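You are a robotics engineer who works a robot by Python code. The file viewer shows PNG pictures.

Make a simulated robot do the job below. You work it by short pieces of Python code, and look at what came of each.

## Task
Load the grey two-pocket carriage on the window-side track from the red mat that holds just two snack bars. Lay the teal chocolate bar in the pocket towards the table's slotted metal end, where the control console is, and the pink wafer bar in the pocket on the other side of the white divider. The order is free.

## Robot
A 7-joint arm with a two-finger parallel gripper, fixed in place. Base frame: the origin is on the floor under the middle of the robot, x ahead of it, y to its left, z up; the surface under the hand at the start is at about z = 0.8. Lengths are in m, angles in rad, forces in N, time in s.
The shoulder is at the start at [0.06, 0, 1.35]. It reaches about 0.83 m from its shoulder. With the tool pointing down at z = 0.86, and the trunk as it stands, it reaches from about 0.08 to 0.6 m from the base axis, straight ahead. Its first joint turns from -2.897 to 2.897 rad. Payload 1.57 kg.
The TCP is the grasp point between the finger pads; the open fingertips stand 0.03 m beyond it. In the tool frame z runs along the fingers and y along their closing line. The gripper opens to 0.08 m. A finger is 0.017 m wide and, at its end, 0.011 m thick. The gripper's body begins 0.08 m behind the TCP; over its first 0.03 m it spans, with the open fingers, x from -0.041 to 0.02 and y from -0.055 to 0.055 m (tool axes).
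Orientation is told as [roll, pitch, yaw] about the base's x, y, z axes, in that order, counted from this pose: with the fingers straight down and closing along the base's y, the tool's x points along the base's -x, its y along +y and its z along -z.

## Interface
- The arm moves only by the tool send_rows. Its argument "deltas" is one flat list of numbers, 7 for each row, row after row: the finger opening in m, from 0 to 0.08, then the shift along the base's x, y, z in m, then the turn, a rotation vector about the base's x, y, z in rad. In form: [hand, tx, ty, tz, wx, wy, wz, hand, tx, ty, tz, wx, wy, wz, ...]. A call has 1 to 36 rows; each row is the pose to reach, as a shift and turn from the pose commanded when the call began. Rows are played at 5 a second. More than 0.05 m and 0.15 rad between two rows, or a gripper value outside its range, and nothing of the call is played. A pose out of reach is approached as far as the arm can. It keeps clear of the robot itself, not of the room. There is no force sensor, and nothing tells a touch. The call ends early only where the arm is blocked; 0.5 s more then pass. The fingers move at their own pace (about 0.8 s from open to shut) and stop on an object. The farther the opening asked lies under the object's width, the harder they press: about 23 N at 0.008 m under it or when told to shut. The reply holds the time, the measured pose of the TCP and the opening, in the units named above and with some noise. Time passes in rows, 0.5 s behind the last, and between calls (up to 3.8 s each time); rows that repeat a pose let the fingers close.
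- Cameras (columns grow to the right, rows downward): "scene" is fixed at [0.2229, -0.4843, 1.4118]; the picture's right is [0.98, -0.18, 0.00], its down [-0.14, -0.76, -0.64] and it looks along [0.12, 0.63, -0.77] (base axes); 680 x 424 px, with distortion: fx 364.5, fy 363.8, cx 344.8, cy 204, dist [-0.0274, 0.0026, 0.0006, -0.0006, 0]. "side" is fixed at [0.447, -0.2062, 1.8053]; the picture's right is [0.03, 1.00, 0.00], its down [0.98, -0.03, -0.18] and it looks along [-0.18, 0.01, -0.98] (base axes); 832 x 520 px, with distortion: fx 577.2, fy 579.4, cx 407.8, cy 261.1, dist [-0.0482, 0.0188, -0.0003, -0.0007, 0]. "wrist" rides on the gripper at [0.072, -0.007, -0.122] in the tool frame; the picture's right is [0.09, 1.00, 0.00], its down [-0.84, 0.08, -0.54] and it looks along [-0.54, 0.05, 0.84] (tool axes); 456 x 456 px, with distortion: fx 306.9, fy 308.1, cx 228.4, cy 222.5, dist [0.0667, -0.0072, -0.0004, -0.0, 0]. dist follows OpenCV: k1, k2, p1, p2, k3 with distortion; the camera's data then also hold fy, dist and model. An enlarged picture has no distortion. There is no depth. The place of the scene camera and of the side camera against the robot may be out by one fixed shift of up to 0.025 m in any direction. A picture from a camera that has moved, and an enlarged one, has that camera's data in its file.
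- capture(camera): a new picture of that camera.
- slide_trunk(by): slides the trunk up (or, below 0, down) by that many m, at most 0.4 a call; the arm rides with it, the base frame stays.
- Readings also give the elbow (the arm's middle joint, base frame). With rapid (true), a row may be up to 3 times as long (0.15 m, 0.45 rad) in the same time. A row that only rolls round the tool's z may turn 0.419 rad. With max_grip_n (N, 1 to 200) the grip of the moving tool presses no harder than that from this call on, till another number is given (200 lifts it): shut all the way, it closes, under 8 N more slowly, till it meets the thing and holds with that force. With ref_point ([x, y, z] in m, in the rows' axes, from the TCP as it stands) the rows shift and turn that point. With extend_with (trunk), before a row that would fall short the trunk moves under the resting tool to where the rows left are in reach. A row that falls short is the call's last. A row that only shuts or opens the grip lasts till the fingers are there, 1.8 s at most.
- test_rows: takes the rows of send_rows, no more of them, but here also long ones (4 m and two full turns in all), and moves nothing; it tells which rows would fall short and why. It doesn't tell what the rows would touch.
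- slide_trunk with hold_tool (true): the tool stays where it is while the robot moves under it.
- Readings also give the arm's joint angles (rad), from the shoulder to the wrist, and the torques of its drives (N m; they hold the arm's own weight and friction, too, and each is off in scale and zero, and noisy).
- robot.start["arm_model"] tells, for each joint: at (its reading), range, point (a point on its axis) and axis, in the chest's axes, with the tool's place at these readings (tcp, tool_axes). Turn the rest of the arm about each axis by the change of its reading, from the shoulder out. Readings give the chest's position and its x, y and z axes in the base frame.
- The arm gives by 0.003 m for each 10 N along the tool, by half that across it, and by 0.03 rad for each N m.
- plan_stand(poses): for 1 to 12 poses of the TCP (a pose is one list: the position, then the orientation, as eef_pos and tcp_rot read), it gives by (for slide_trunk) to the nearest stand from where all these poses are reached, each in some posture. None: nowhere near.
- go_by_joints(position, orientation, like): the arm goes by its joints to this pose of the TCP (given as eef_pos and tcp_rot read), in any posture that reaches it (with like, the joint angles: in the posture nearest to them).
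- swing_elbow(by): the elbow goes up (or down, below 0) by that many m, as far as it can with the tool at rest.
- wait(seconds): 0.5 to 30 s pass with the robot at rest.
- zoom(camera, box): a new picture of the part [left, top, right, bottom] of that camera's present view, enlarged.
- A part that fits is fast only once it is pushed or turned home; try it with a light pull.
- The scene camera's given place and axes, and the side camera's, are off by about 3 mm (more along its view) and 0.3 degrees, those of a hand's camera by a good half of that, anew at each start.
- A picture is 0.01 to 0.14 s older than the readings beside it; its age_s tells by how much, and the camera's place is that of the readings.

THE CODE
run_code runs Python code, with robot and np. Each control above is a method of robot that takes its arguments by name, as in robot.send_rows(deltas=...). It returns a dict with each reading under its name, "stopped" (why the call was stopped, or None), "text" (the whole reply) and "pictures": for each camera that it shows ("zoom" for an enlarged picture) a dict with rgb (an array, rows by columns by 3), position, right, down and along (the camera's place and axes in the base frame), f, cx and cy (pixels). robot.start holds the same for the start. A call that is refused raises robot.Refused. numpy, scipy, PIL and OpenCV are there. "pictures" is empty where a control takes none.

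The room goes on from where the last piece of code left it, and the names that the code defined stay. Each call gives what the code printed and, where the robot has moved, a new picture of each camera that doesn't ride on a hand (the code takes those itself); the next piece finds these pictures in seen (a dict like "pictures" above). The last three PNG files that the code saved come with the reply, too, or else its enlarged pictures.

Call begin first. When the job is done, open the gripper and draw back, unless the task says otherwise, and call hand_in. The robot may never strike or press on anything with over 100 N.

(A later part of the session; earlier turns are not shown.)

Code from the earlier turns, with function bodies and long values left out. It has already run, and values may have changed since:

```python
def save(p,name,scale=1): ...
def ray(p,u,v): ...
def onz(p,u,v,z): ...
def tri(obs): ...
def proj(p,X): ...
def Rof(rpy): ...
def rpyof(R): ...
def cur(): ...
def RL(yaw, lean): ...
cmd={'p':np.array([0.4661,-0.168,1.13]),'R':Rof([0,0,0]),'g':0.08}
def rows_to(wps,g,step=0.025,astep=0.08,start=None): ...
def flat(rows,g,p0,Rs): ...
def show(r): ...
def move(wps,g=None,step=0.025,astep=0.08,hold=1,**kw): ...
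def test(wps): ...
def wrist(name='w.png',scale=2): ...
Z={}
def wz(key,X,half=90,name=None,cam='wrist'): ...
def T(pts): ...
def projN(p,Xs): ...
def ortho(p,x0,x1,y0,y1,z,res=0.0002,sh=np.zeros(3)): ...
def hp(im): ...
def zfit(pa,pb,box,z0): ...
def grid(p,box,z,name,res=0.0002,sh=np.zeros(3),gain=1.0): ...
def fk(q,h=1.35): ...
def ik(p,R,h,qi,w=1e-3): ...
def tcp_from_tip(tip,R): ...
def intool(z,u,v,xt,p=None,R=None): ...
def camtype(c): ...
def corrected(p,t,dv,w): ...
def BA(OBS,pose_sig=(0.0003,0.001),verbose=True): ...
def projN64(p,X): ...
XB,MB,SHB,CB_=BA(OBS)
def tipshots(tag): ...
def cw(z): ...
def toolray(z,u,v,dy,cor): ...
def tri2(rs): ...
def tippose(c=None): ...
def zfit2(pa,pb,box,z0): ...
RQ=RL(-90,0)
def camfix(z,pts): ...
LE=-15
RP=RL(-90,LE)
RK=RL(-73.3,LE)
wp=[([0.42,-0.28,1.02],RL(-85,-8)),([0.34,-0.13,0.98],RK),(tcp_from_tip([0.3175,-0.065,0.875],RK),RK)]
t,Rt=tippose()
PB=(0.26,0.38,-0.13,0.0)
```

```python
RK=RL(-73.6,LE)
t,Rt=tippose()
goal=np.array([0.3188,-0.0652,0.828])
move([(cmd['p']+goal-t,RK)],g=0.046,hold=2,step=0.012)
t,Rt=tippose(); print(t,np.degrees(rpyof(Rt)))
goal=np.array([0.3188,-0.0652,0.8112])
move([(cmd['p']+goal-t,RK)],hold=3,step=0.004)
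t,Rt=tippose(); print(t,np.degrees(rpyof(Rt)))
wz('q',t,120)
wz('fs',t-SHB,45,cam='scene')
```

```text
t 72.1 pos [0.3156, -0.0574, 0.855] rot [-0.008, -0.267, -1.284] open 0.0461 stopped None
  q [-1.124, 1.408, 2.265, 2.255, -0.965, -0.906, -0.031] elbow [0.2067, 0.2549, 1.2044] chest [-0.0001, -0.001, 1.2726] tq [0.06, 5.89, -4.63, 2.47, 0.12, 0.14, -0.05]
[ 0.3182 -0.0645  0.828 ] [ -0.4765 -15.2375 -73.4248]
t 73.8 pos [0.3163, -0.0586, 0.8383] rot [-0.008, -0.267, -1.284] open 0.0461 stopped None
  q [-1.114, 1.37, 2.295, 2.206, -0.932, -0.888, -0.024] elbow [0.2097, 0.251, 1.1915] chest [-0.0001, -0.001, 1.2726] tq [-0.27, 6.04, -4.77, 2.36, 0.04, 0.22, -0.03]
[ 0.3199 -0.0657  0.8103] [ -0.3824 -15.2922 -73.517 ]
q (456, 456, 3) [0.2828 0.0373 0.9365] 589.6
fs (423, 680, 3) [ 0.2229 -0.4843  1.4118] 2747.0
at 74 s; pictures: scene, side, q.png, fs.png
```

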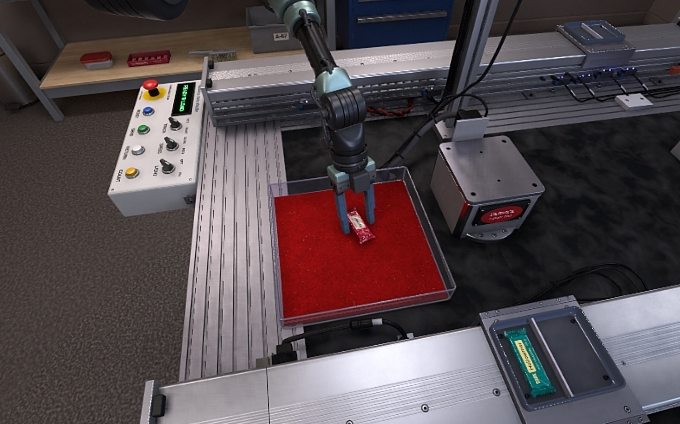

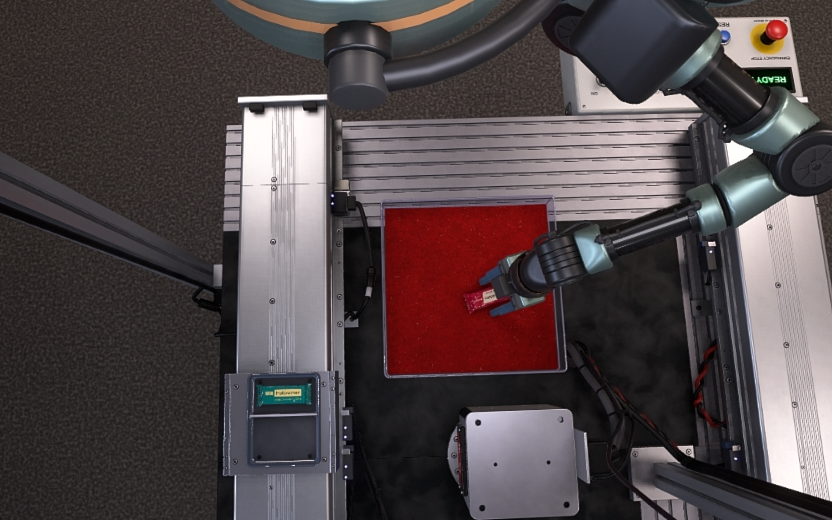

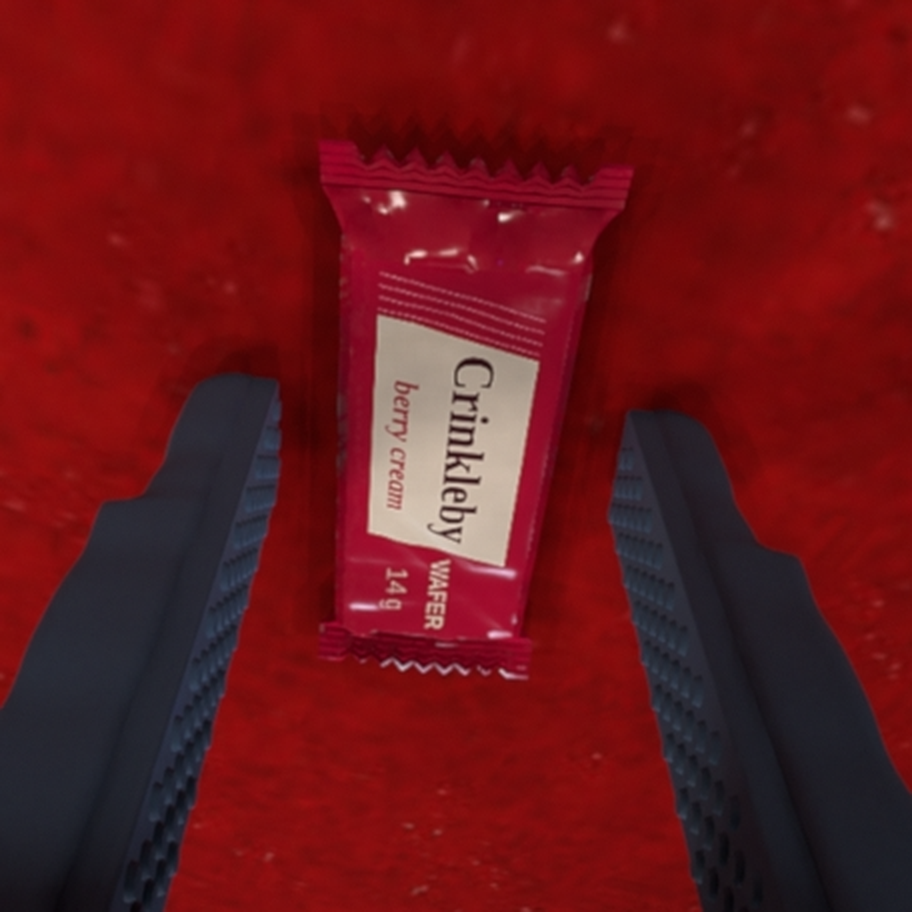

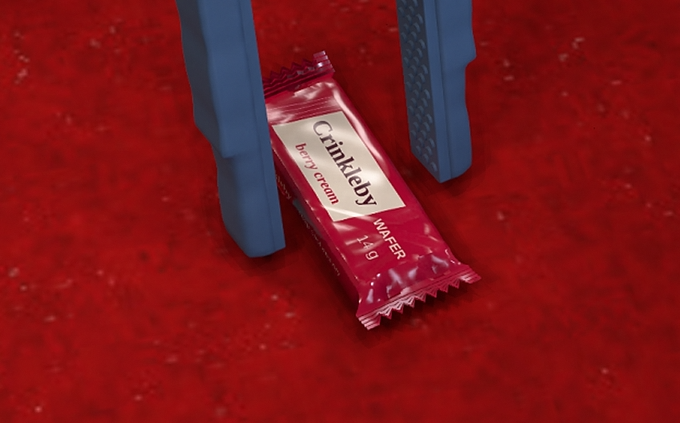

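```python
r=move([(cmd['p'],cmd['R'])],g=0.0,hold=6,max_grip_n=6)
t,Rt=tippose(); print(t,np.degrees(rpyof(Rt))); tg=t.copy(); Rg=Rt.copy()
wz('r',t,120)
move([(cmd['p']+[0,0,0.03],cmd['R'])],hold=2,step=0.008)
t,Rt=tippose(); print(t,np.degrees(rpyof(Rt)))
wz('s',t,120)
grid(cw(Z['r']),PB,0.815,'g1.png',gain=1.3)
```

```text
t 76.6 pos [0.3163, -0.0586, 0.8383] rot [-0.008, -0.267, -1.284] open 0.0286 stopped None
  q [-1.112, 1.37, 2.295, 2.206, -0.932, -0.888, -0.024] elbow [0.2097, 0.251, 1.1915] chest [-0.0001, -0.001, 1.2726] tq [-0.67, 6.86, -4.73, 2.38, -0.05, 0.24, 0.01]
[ 0.3199 -0.0657  0.8103] [ -0.3819 -15.2904 -73.5165]
r (456, 456, 3) [0.2828 0.0373 0.9365] 589.6
t 77.9 pos [0.3164, -0.0591, 0.8691] rot [-0.008, -0.267, -1.284] open 0.0286 stopped None
  q [-1.126, 1.431, 2.234, 2.283, -0.995, -0.925, -0.035] elbow [0.21, 0.2573, 1.2124] chest [-0.0001, -0.001, 1.2726] tq [-0.28, 6.26, -5.04, 2.12, -0.05, 0.32, 0.1]
[ 0.3198 -0.0657  0.8413] [ -0.3053 -15.1525 -73.5342]
s (456, 456, 3) [0.2826 0.0369 0.9678] 589.6
at 78 s; pictures: scene, side, r.png, s.png, g1.png
```

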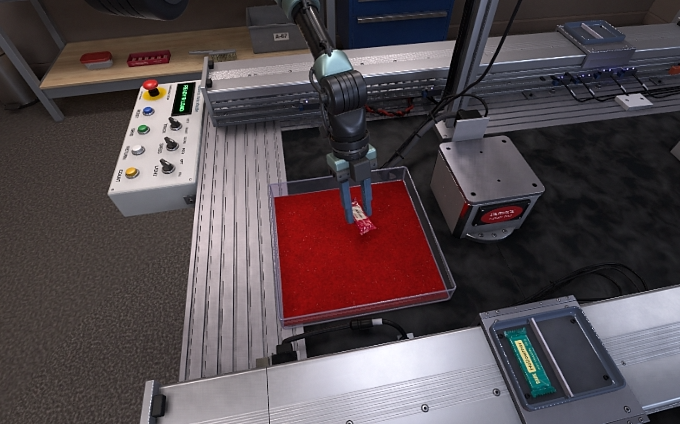

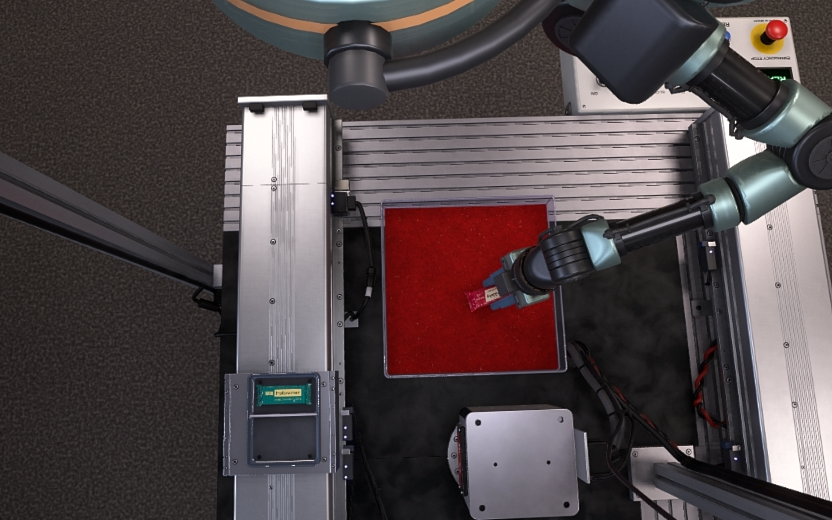

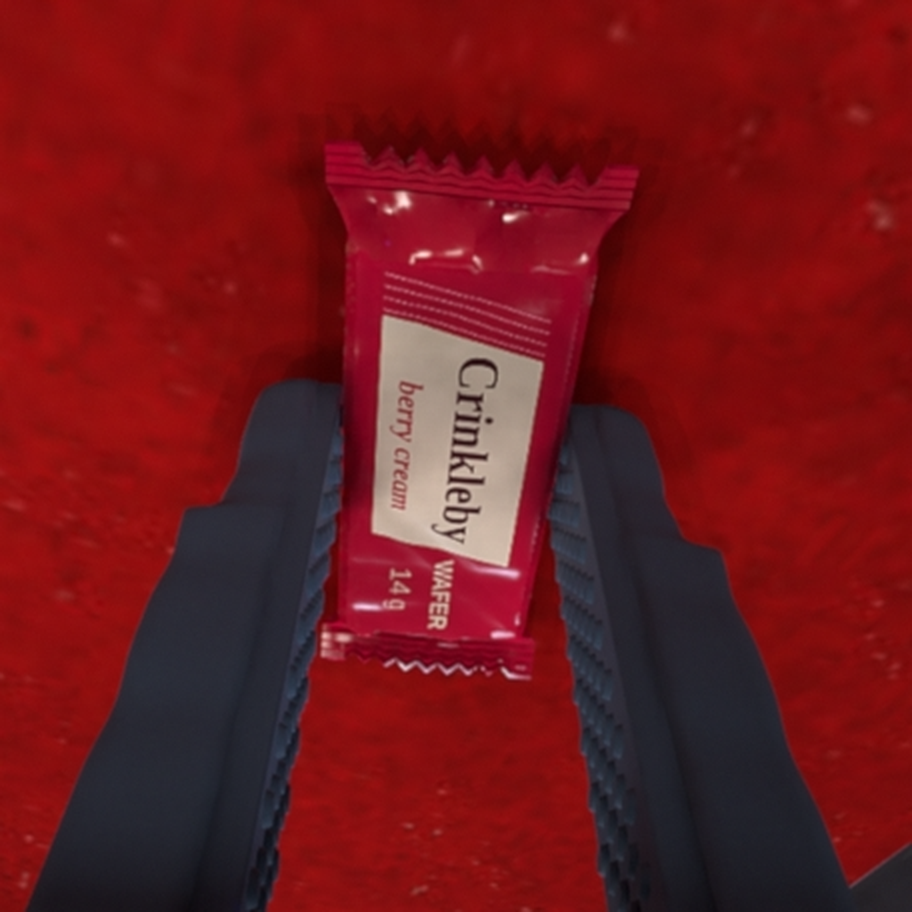

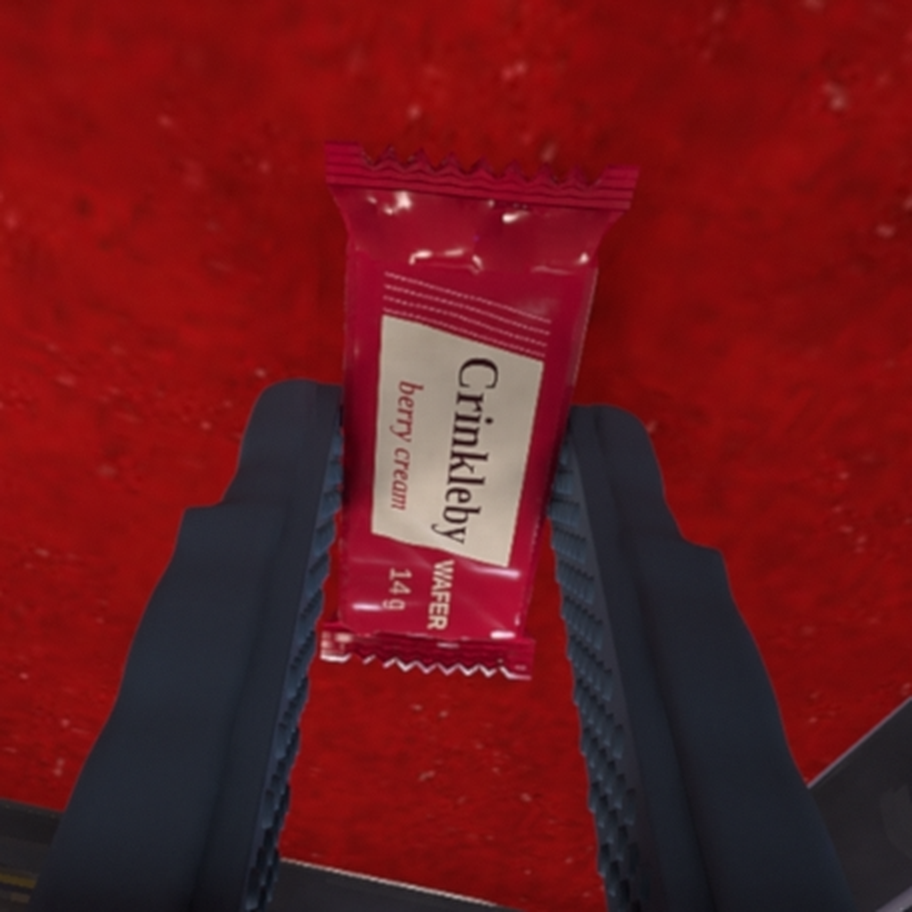

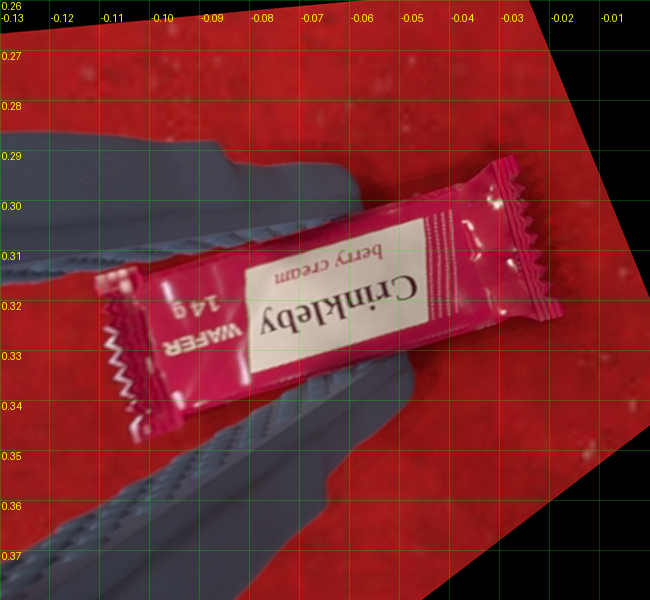

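```python
RP=RL(-90,-15.2)
wp=[([0.32,-0.07,0.93],RK),([0.38,-0.2,1.02],RL(-82,-15.2)),([0.48,-0.34,1.02],RP),(tcp_from_tip([0.534,-0.402,0.965],RP),RP)]
test(wp+[(tcp_from_tip([0.535,-0.402,0.924],RP),RP)])
move(wp,hold=3,step=0.02,astep=0.07)
t,Rt=tippose(); print(t,np.degrees(rpyof(Rt)))
wz('u',t,150)
wz('fs',np.array([0.51,-0.4,0.93])-SHB,80,cam='scene')
```

```text
every row is in reach
t 84.1 pos [0.5348, -0.3932, 0.9925] rot [-0.004, -0.267, -1.57] open 0.0286 stopped None
  q [0.267, 1.435, 1.566, 0.684, -1.642, -1.255, 0.649] elbow [0.3397, -0.1079, 1.2447] chest [-0.0004, -0.0003, 1.2841] tq [-1.0, 14.36, -4.53, 0.32, -0.09, 0.28, -0.09]
[ 0.5357 -0.4005  0.9659] [ -0.1557 -15.1238 -89.8486]
u (456, 456, 3) [ 0.5285 -0.2916  1.0924] 474.1
fs (423, 680, 3) [ 0.2229 -0.4843  1.4118] 1486.0
at 84 s; pictures: scene, side, u.png, fs.png
```

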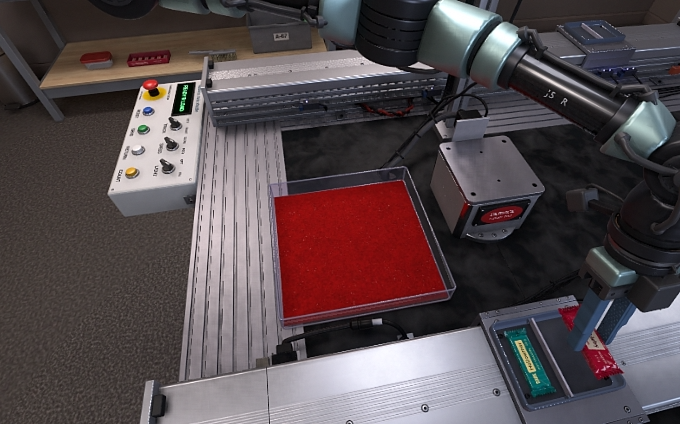

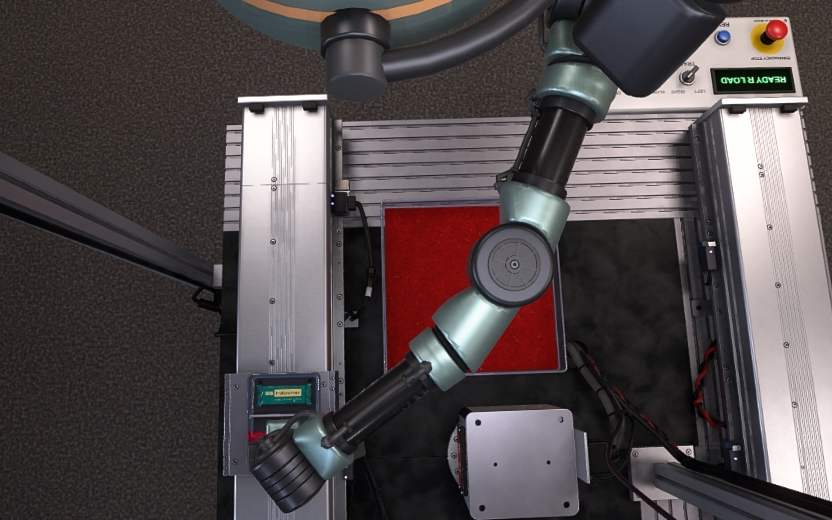

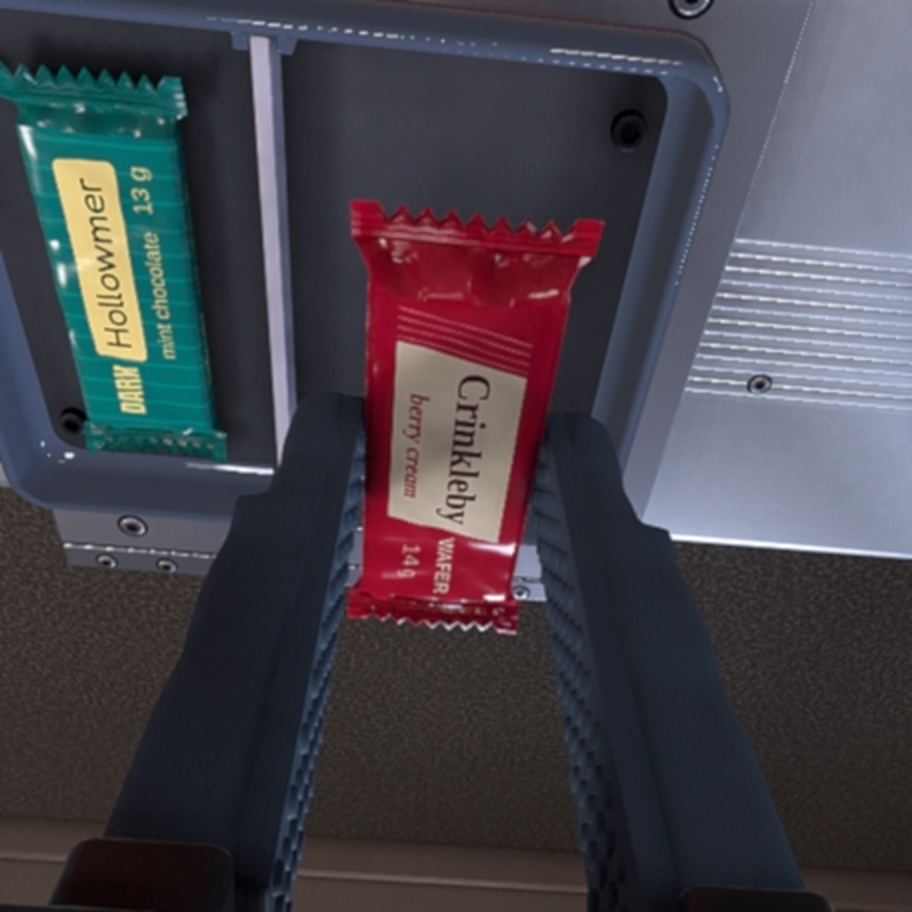

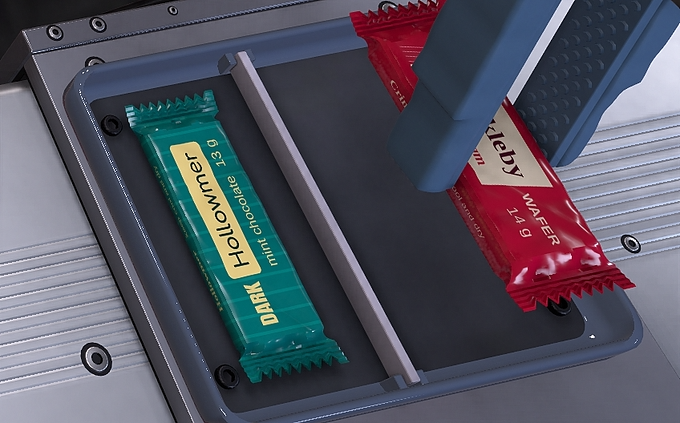

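```python
d=camfix(Z['u'],dict(b2=(629,131),b3=(71,423),d1=(261,37),p3=(132,525)))
t,Rt=tippose(Z['u']); t=t+d; print(t)
goal=np.array([0.535,-0.4008,0.941])
move([(cmd['p']+goal-t,RP)],hold=3,step=0.006)
t,Rt=tippose(); print(t,np.degrees(rpyof(Rt)))
wz('v',t,165)
wz('fs',np.array([0.51,-0.4,0.93])-SHB,80,cam='scene')
```

```text
camfix [-0.0002 -0.0001 -0.0006] rms 0.3353689281940239
[ 0.5355 -0.4006  0.9653]
t 85.7 pos [0.5346, -0.3921, 0.9683] rot [-0.002, -0.267, -1.57] open 0.0286 stopped None
  q [0.283, 1.393, 1.564, 0.649, -1.625, -1.222, 0.672] elbow [0.3347, -0.1097, 1.228] chest [-0.0004, -0.0001, 1.2841] tq [0.09, 13.99, -4.1, 0.94, -0.18, 0.18, -0.05]
[ 0.535  -0.4012  0.9405] [ -0.214  -15.2308 -89.9073]
v (456, 456, 3) [ 0.528  -0.2921  1.0668] 432.2
fs (423, 680, 3) [ 0.2229 -0.4843  1.4118] 1486.0
at 86 s; pictures: scene, side, v.png, fs.png
```

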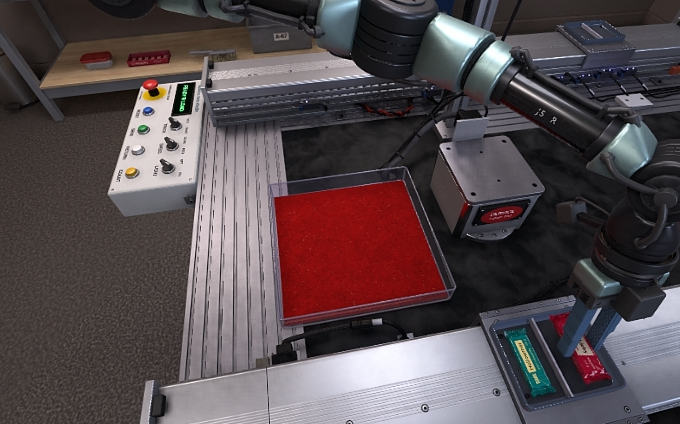

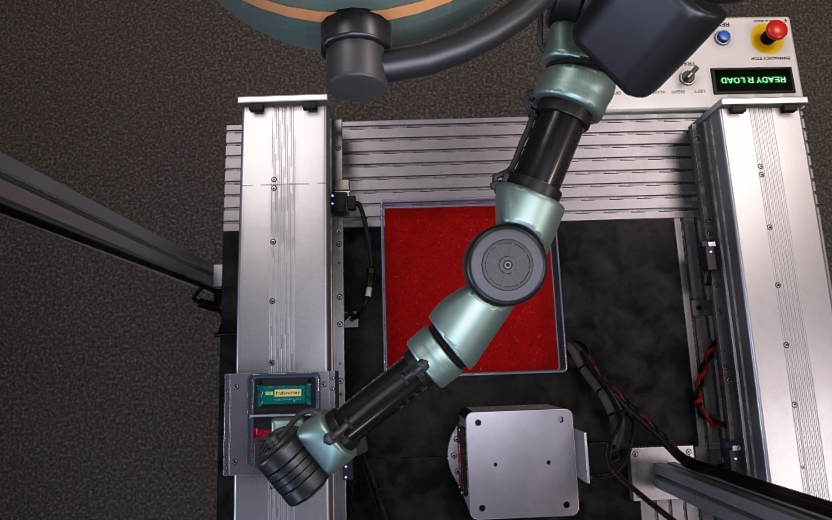

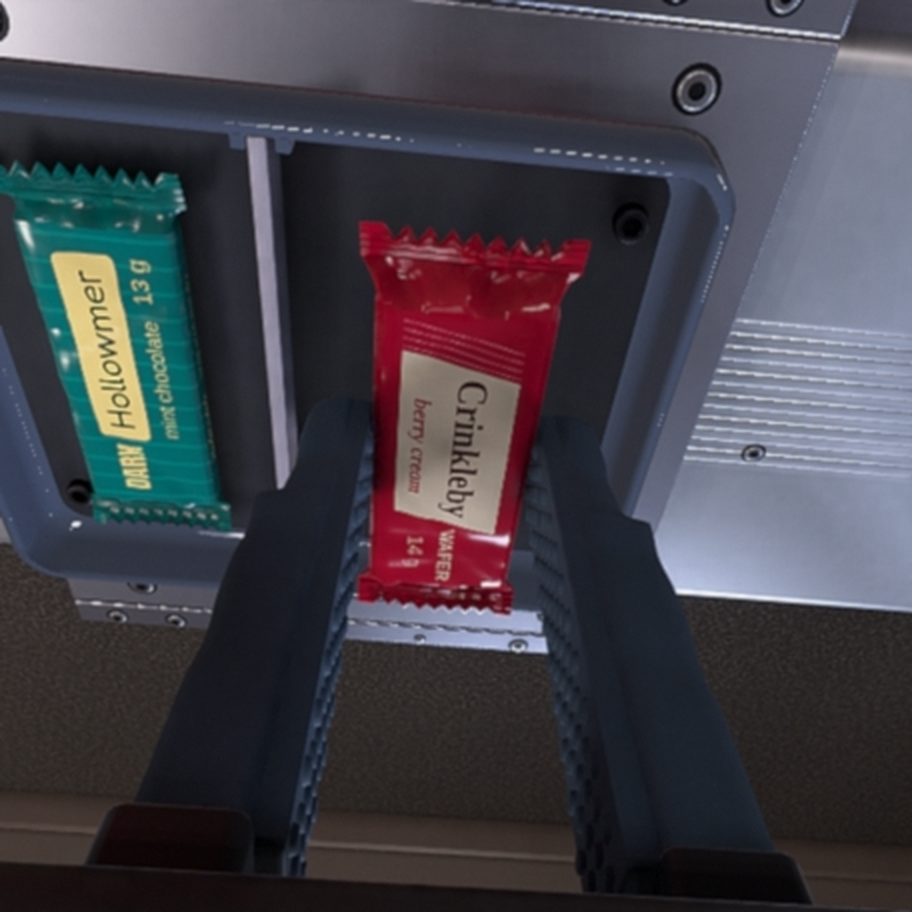

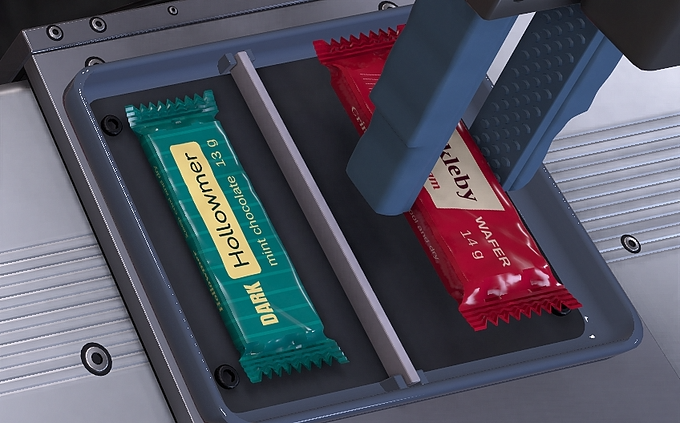

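```python
d=camfix(Z['v'],dict(b2=(632,224),b3=(79,492),d1=(256,138),p2=(697,89)))
t,Rt=tippose(Z['v']); t=t+d; print(t)
zs=corrected(Z['fs'],'scene',MB['scene'][:3]+SHB,MB['scene'][3:]); c=cw(Z['v']); c['position']=c['position']+d
print(tri([(zs,313,41),(c,180,110.5)]),tri([(zs,475,331),(c,179,300)]),tri([(zs,583,307),(c,255,306)]))
goal=np.array([0.535,-0.4008,0.9278])
move([(cmd['p']+goal-t,RP)],hold=3,step=0.003)
t,Rt=tippose(); print(t,np.degrees(rpyof(Rt)))
wz('v2',t,165)
wz('fs',np.array([0.51,-0.4,0.93])-SHB,80,cam='scene')
```

```text
camfix [-0.0002  0.0013  0.0008] rms 0.3938072710653213
[ 0.5348 -0.4     0.9413]
(array([ 0.5179, -0.3546,  0.9464]), [8.752257453118187e-05, 8.752257453118738e-05]) (array([ 0.518 , -0.4427,  0.9456]), [8.687406088151528e-05, 8.687406088154118e-05]) (array([ 0.5521, -0.4425,  0.9461]), [0.0004572829214370938, 0.0004572829214372343])
t 87.4 pos [0.5328, -0.3943, 0.9556] rot [-0.002, -0.267, -1.57] open 0.0286 stopped None
  q [0.311, 1.368, 1.557, 0.595, -1.62, -1.204, 0.702] elbow [0.3317, -0.1173, 1.2257] chest [-0.0004, -0.0001, 1.2841] tq [-0.27, 14.16, -4.36, 0.53, -0.14, 0.13, 0.02]
[ 0.536  -0.4016  0.9277] [ -0.1971 -15.1286 -89.9245]
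v2 (456, 456, 3) [ 0.529  -0.2927  1.0542] 432.2
fs (423, 680, 3) [ 0.2229 -0.4843  1.4118] 1486.0
at 87 s; pictures: scene, side, v2.png, fs.png
```

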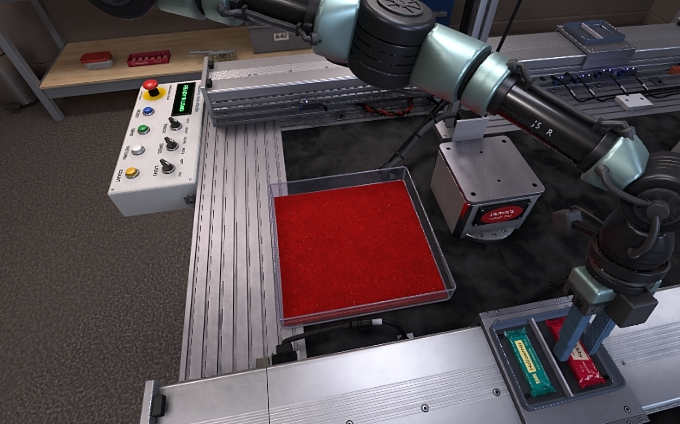

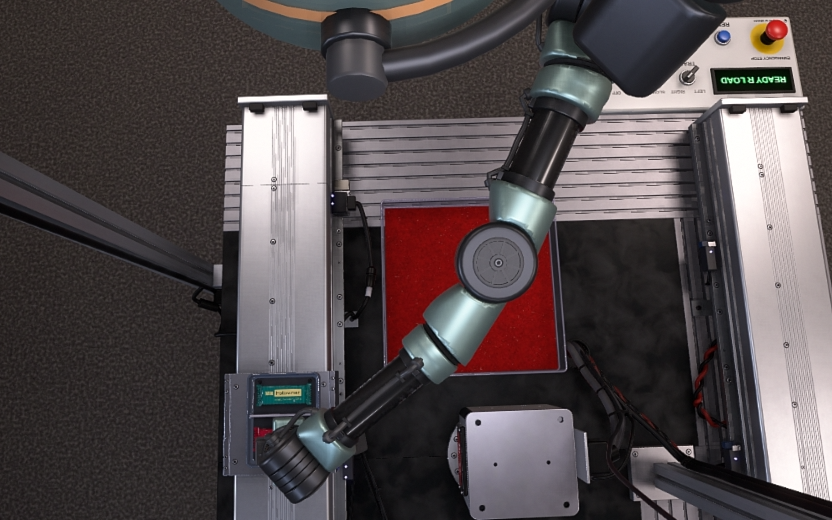

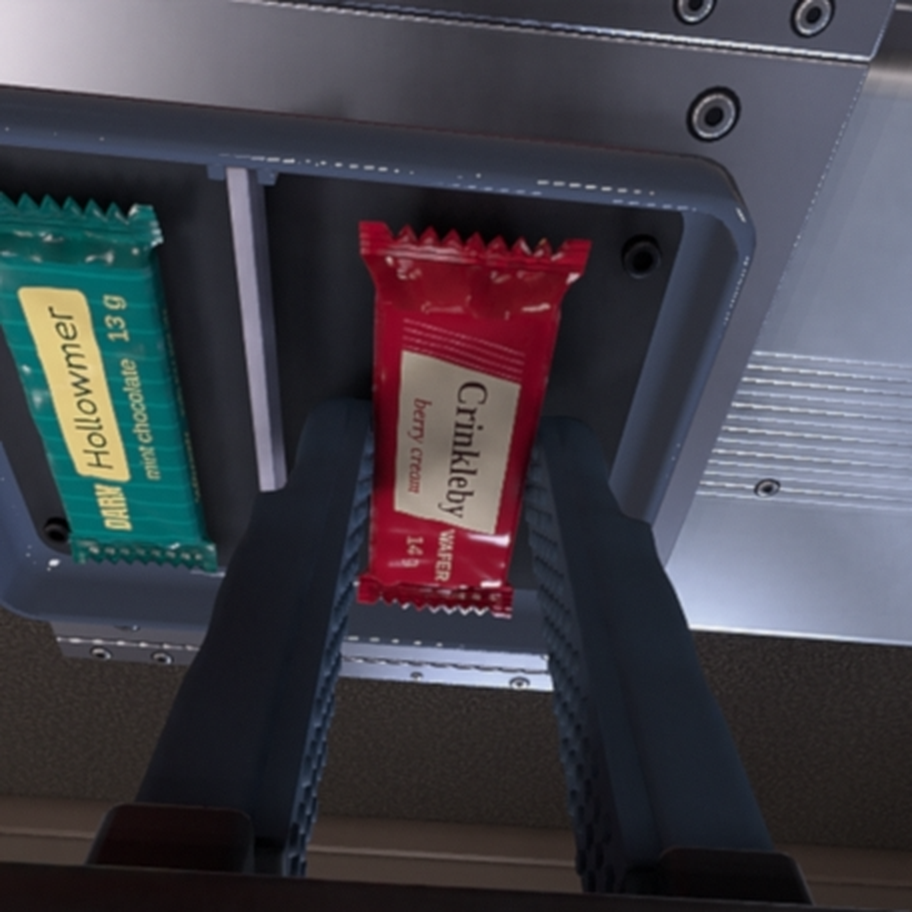

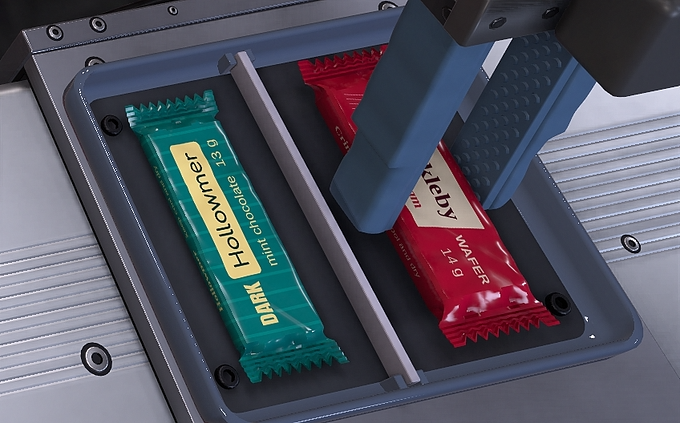

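```python
d=camfix(Z['v2'],dict(b2=(642,259),b3=(55,532),d1=(235,168),p2=(714,115)))
t,Rt=tippose(Z['v2']); t=t+d; print(t)
move([(cmd['p']+[0,0,0.9254-t[2]],RP)],hold=3,step=0.002)
t,Rt=tippose(); print(t,np.degrees(rpyof(Rt)))
move([(cmd['p'],RP)],g=0.036,hold=4)
wz('v3',t,165)
move([(cmd['p']+[0,0,0.02],RP)],hold=0,step=0.004)
move([(cmd['p']+[-0.005,0.01,0.05],RP)],hold=2,step=0.015)
wz('v4',[0.505,-0.4,0.925],165)
wz('fs',np.array([0.51,-0.4,0.93])-SHB,80,cam='scene')
```

```text
camfix [-0.0009  0.0001 -0.0006] rms 0.584336935078123
[ 0.5351 -0.4015  0.9271]
t 88.3 pos [0.5348, -0.3939, 0.9539] rot [-0.002, -0.267, -1.57] open 0.0286 stopped None
  q [0.314, 1.367, 1.555, 0.59, -1.62, -1.204, 0.705] elbow [0.3279, -0.1174, 1.2231] chest [-0.0005, -0.0, 1.2841] tq [-0.21, 13.38, -3.73, 0.26, -0.13, 0.1, -0.03]
[ 0.5348 -0.4011  0.927 ] [ -0.2261 -15.1744 -89.8934]
t 89.7 pos [0.535, -0.395, 0.9535] rot [-0.002, -0.267, -1.57] open 0.0353 stopped None
  q [0.314, 1.365, 1.555, 0.59, -1.62, -1.203, 0.705] elbow [0.3279, -0.1174, 1.2231] chest [-0.0004, -0.0001, 1.2841] tq [-0.29, 14.05, -4.04, 0.79, -0.2, 0.2, 0.01]
v3 (456, 456, 3) [ 0.5288 -0.2925  1.0524] 432.2
t 91.2 pos [0.5337, -0.3926, 0.9729] rot [-0.002, -0.267, -1.57] open 0.0353 stopped None
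  q [0.284, 1.395, 1.546, 0.651, -1.611, -1.234, 0.668] elbow [0.3361, -0.112, 1.2323] chest [-0.0004, -0.0, 1.2841] tq [-0.32, 14.09, -4.46, 0.09, -0.15, 0.12, -0.03]
t 92.5 pos [0.5301, -0.3845, 1.0236] rot [-0.002, -0.267, -1.57] open 0.0353 stopped None
  q [0.183, 1.485, 1.56, 0.84, -1.644, -1.297, 0.571] elbow [0.3499, -0.0842, 1.2566] chest [0.0008, -0.0002, 1.2833] tq [-0.56, 12.92, -4.99, 0.19, -0.12, 0.23, -0.03]
v4 (456, 456, 3) [ 0.5225 -0.283   1.1226] 433.4
fs (423, 680, 3) [ 0.2229 -0.4843  1.4118] 1486.0
at 93 s; pictures: scene, side, v3.png, v4.png, fs.png
```

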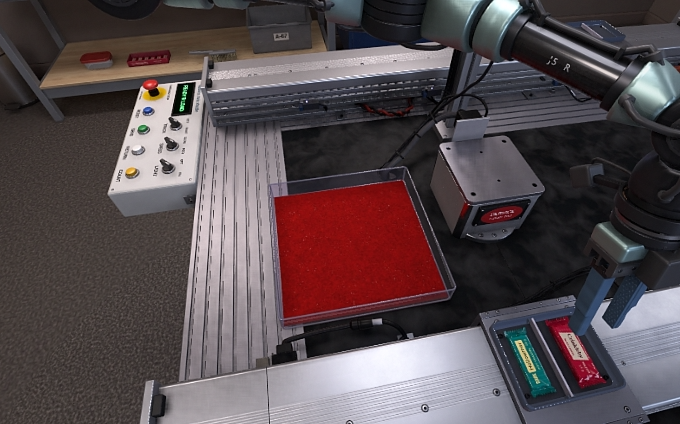

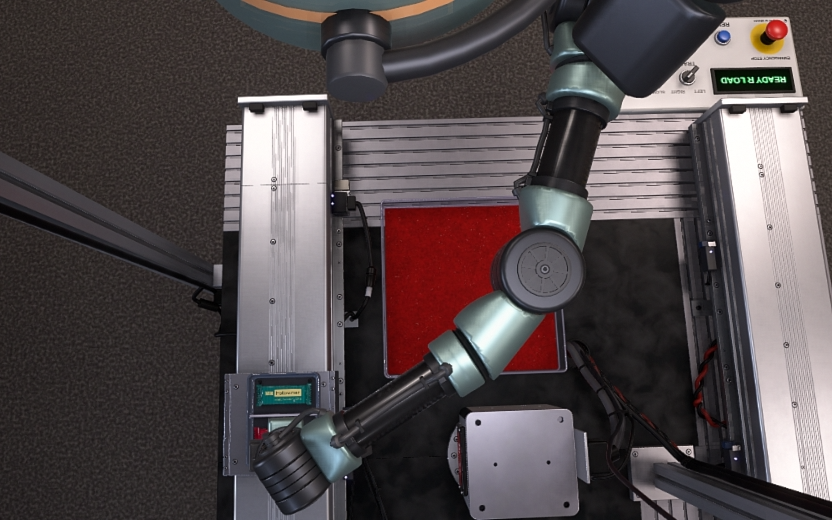

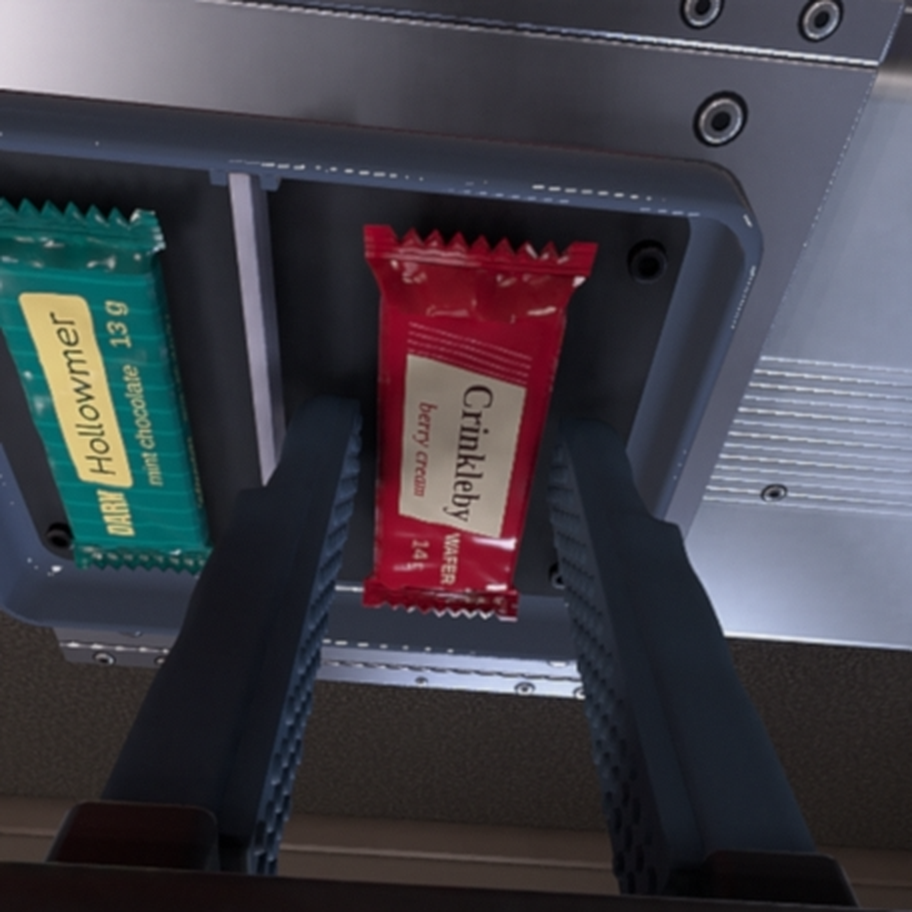

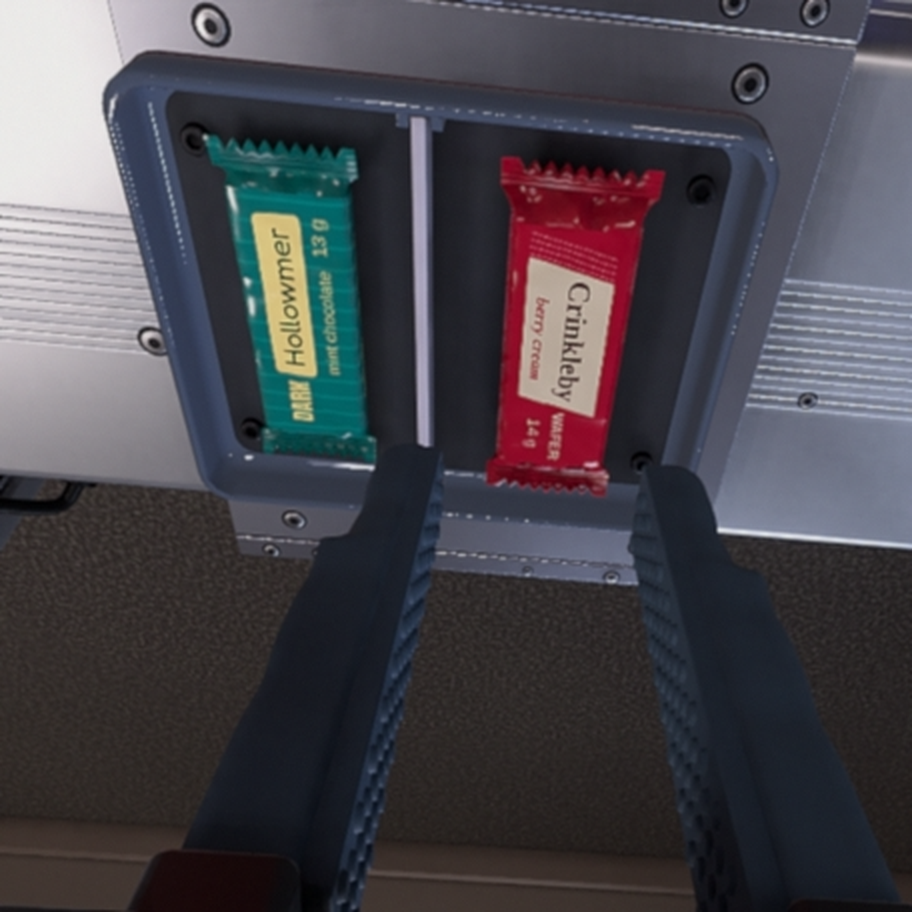

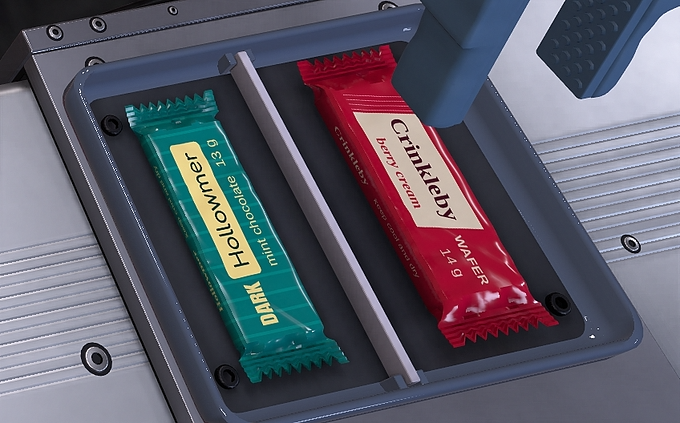

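```python
wp=[([0.48,-0.32,1.07],RL(-80,-12)),([0.40,-0.18,1.06],RL(-45,-5))]
test(wp); move(wp,g=0.08,hold=2)
robot.wait(seconds=2)
save(robot.zoom(camera='side',box=[195,360,385,490])['pictures']['zoom'],'z1.png')
save(robot.zoom(camera='scene',box=[460,280,680,424])['pictures']['zoom'],'z2.png')
save(robot.zoom(camera='scene',box=[80,65,260,225])['pictures']['zoom'],'z3.png')
```

```text
every row is in reach
t 95.5 pos [0.4007, -0.1781, 1.0587] rot [-0.001, -0.089, -0.784] open 0.0799 stopped None
  q [-0.55, 1.651, 1.63, 2.04, -1.557, -1.414, -0.709] elbow [0.3308, 0.1322, 1.3045] chest [0.001, -0.0005, 1.2867] tq [0.17, 8.5, -6.21, -0.63, -0.11, -0.04, 0.02]
at 97 s; pictures: scene, side, z1.png, z2.png, z3.png
```

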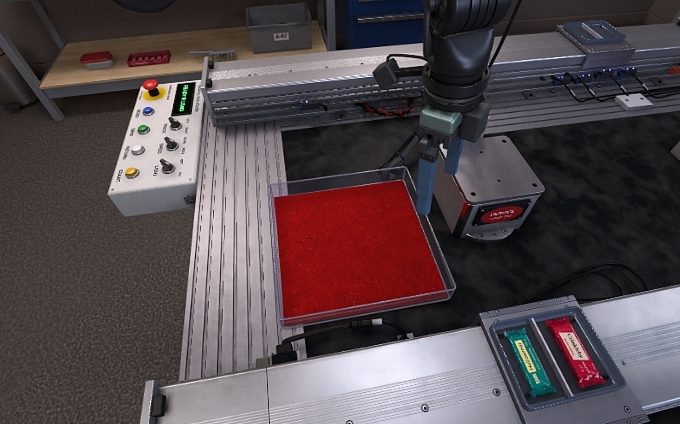

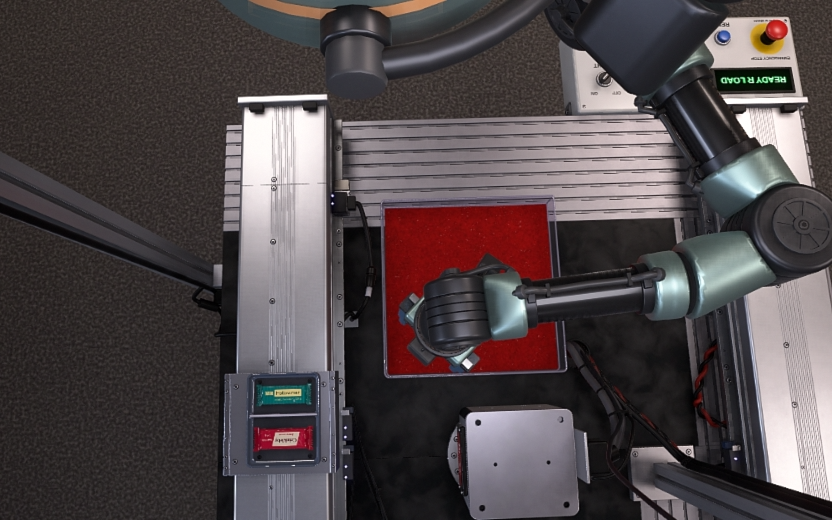

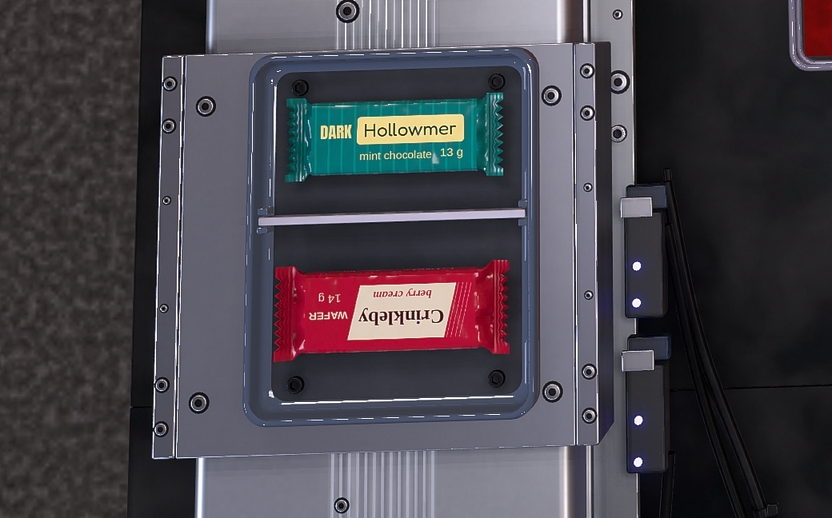

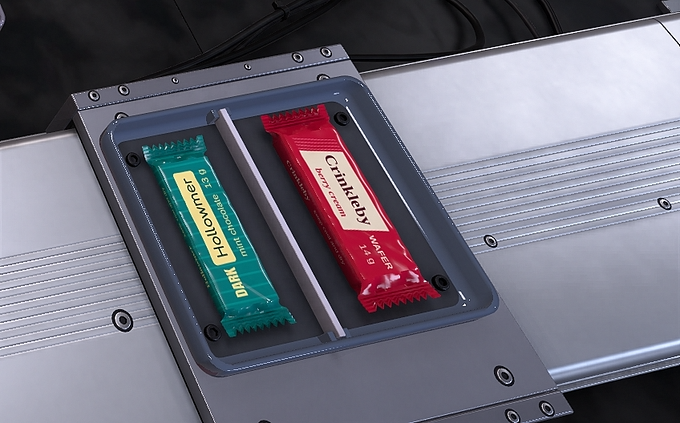

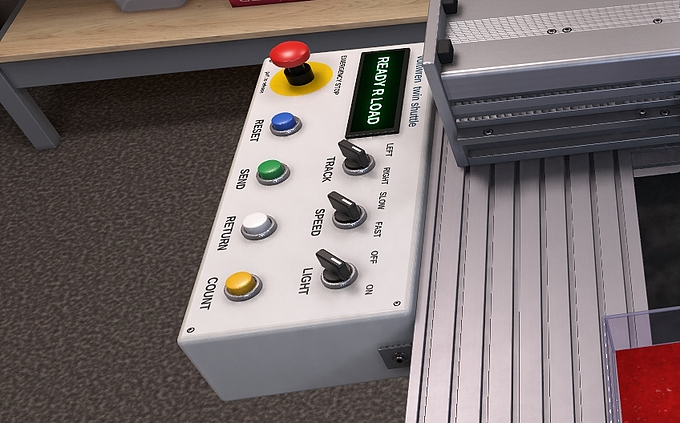

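Request:
hand_in()

```text
Handed in.
```

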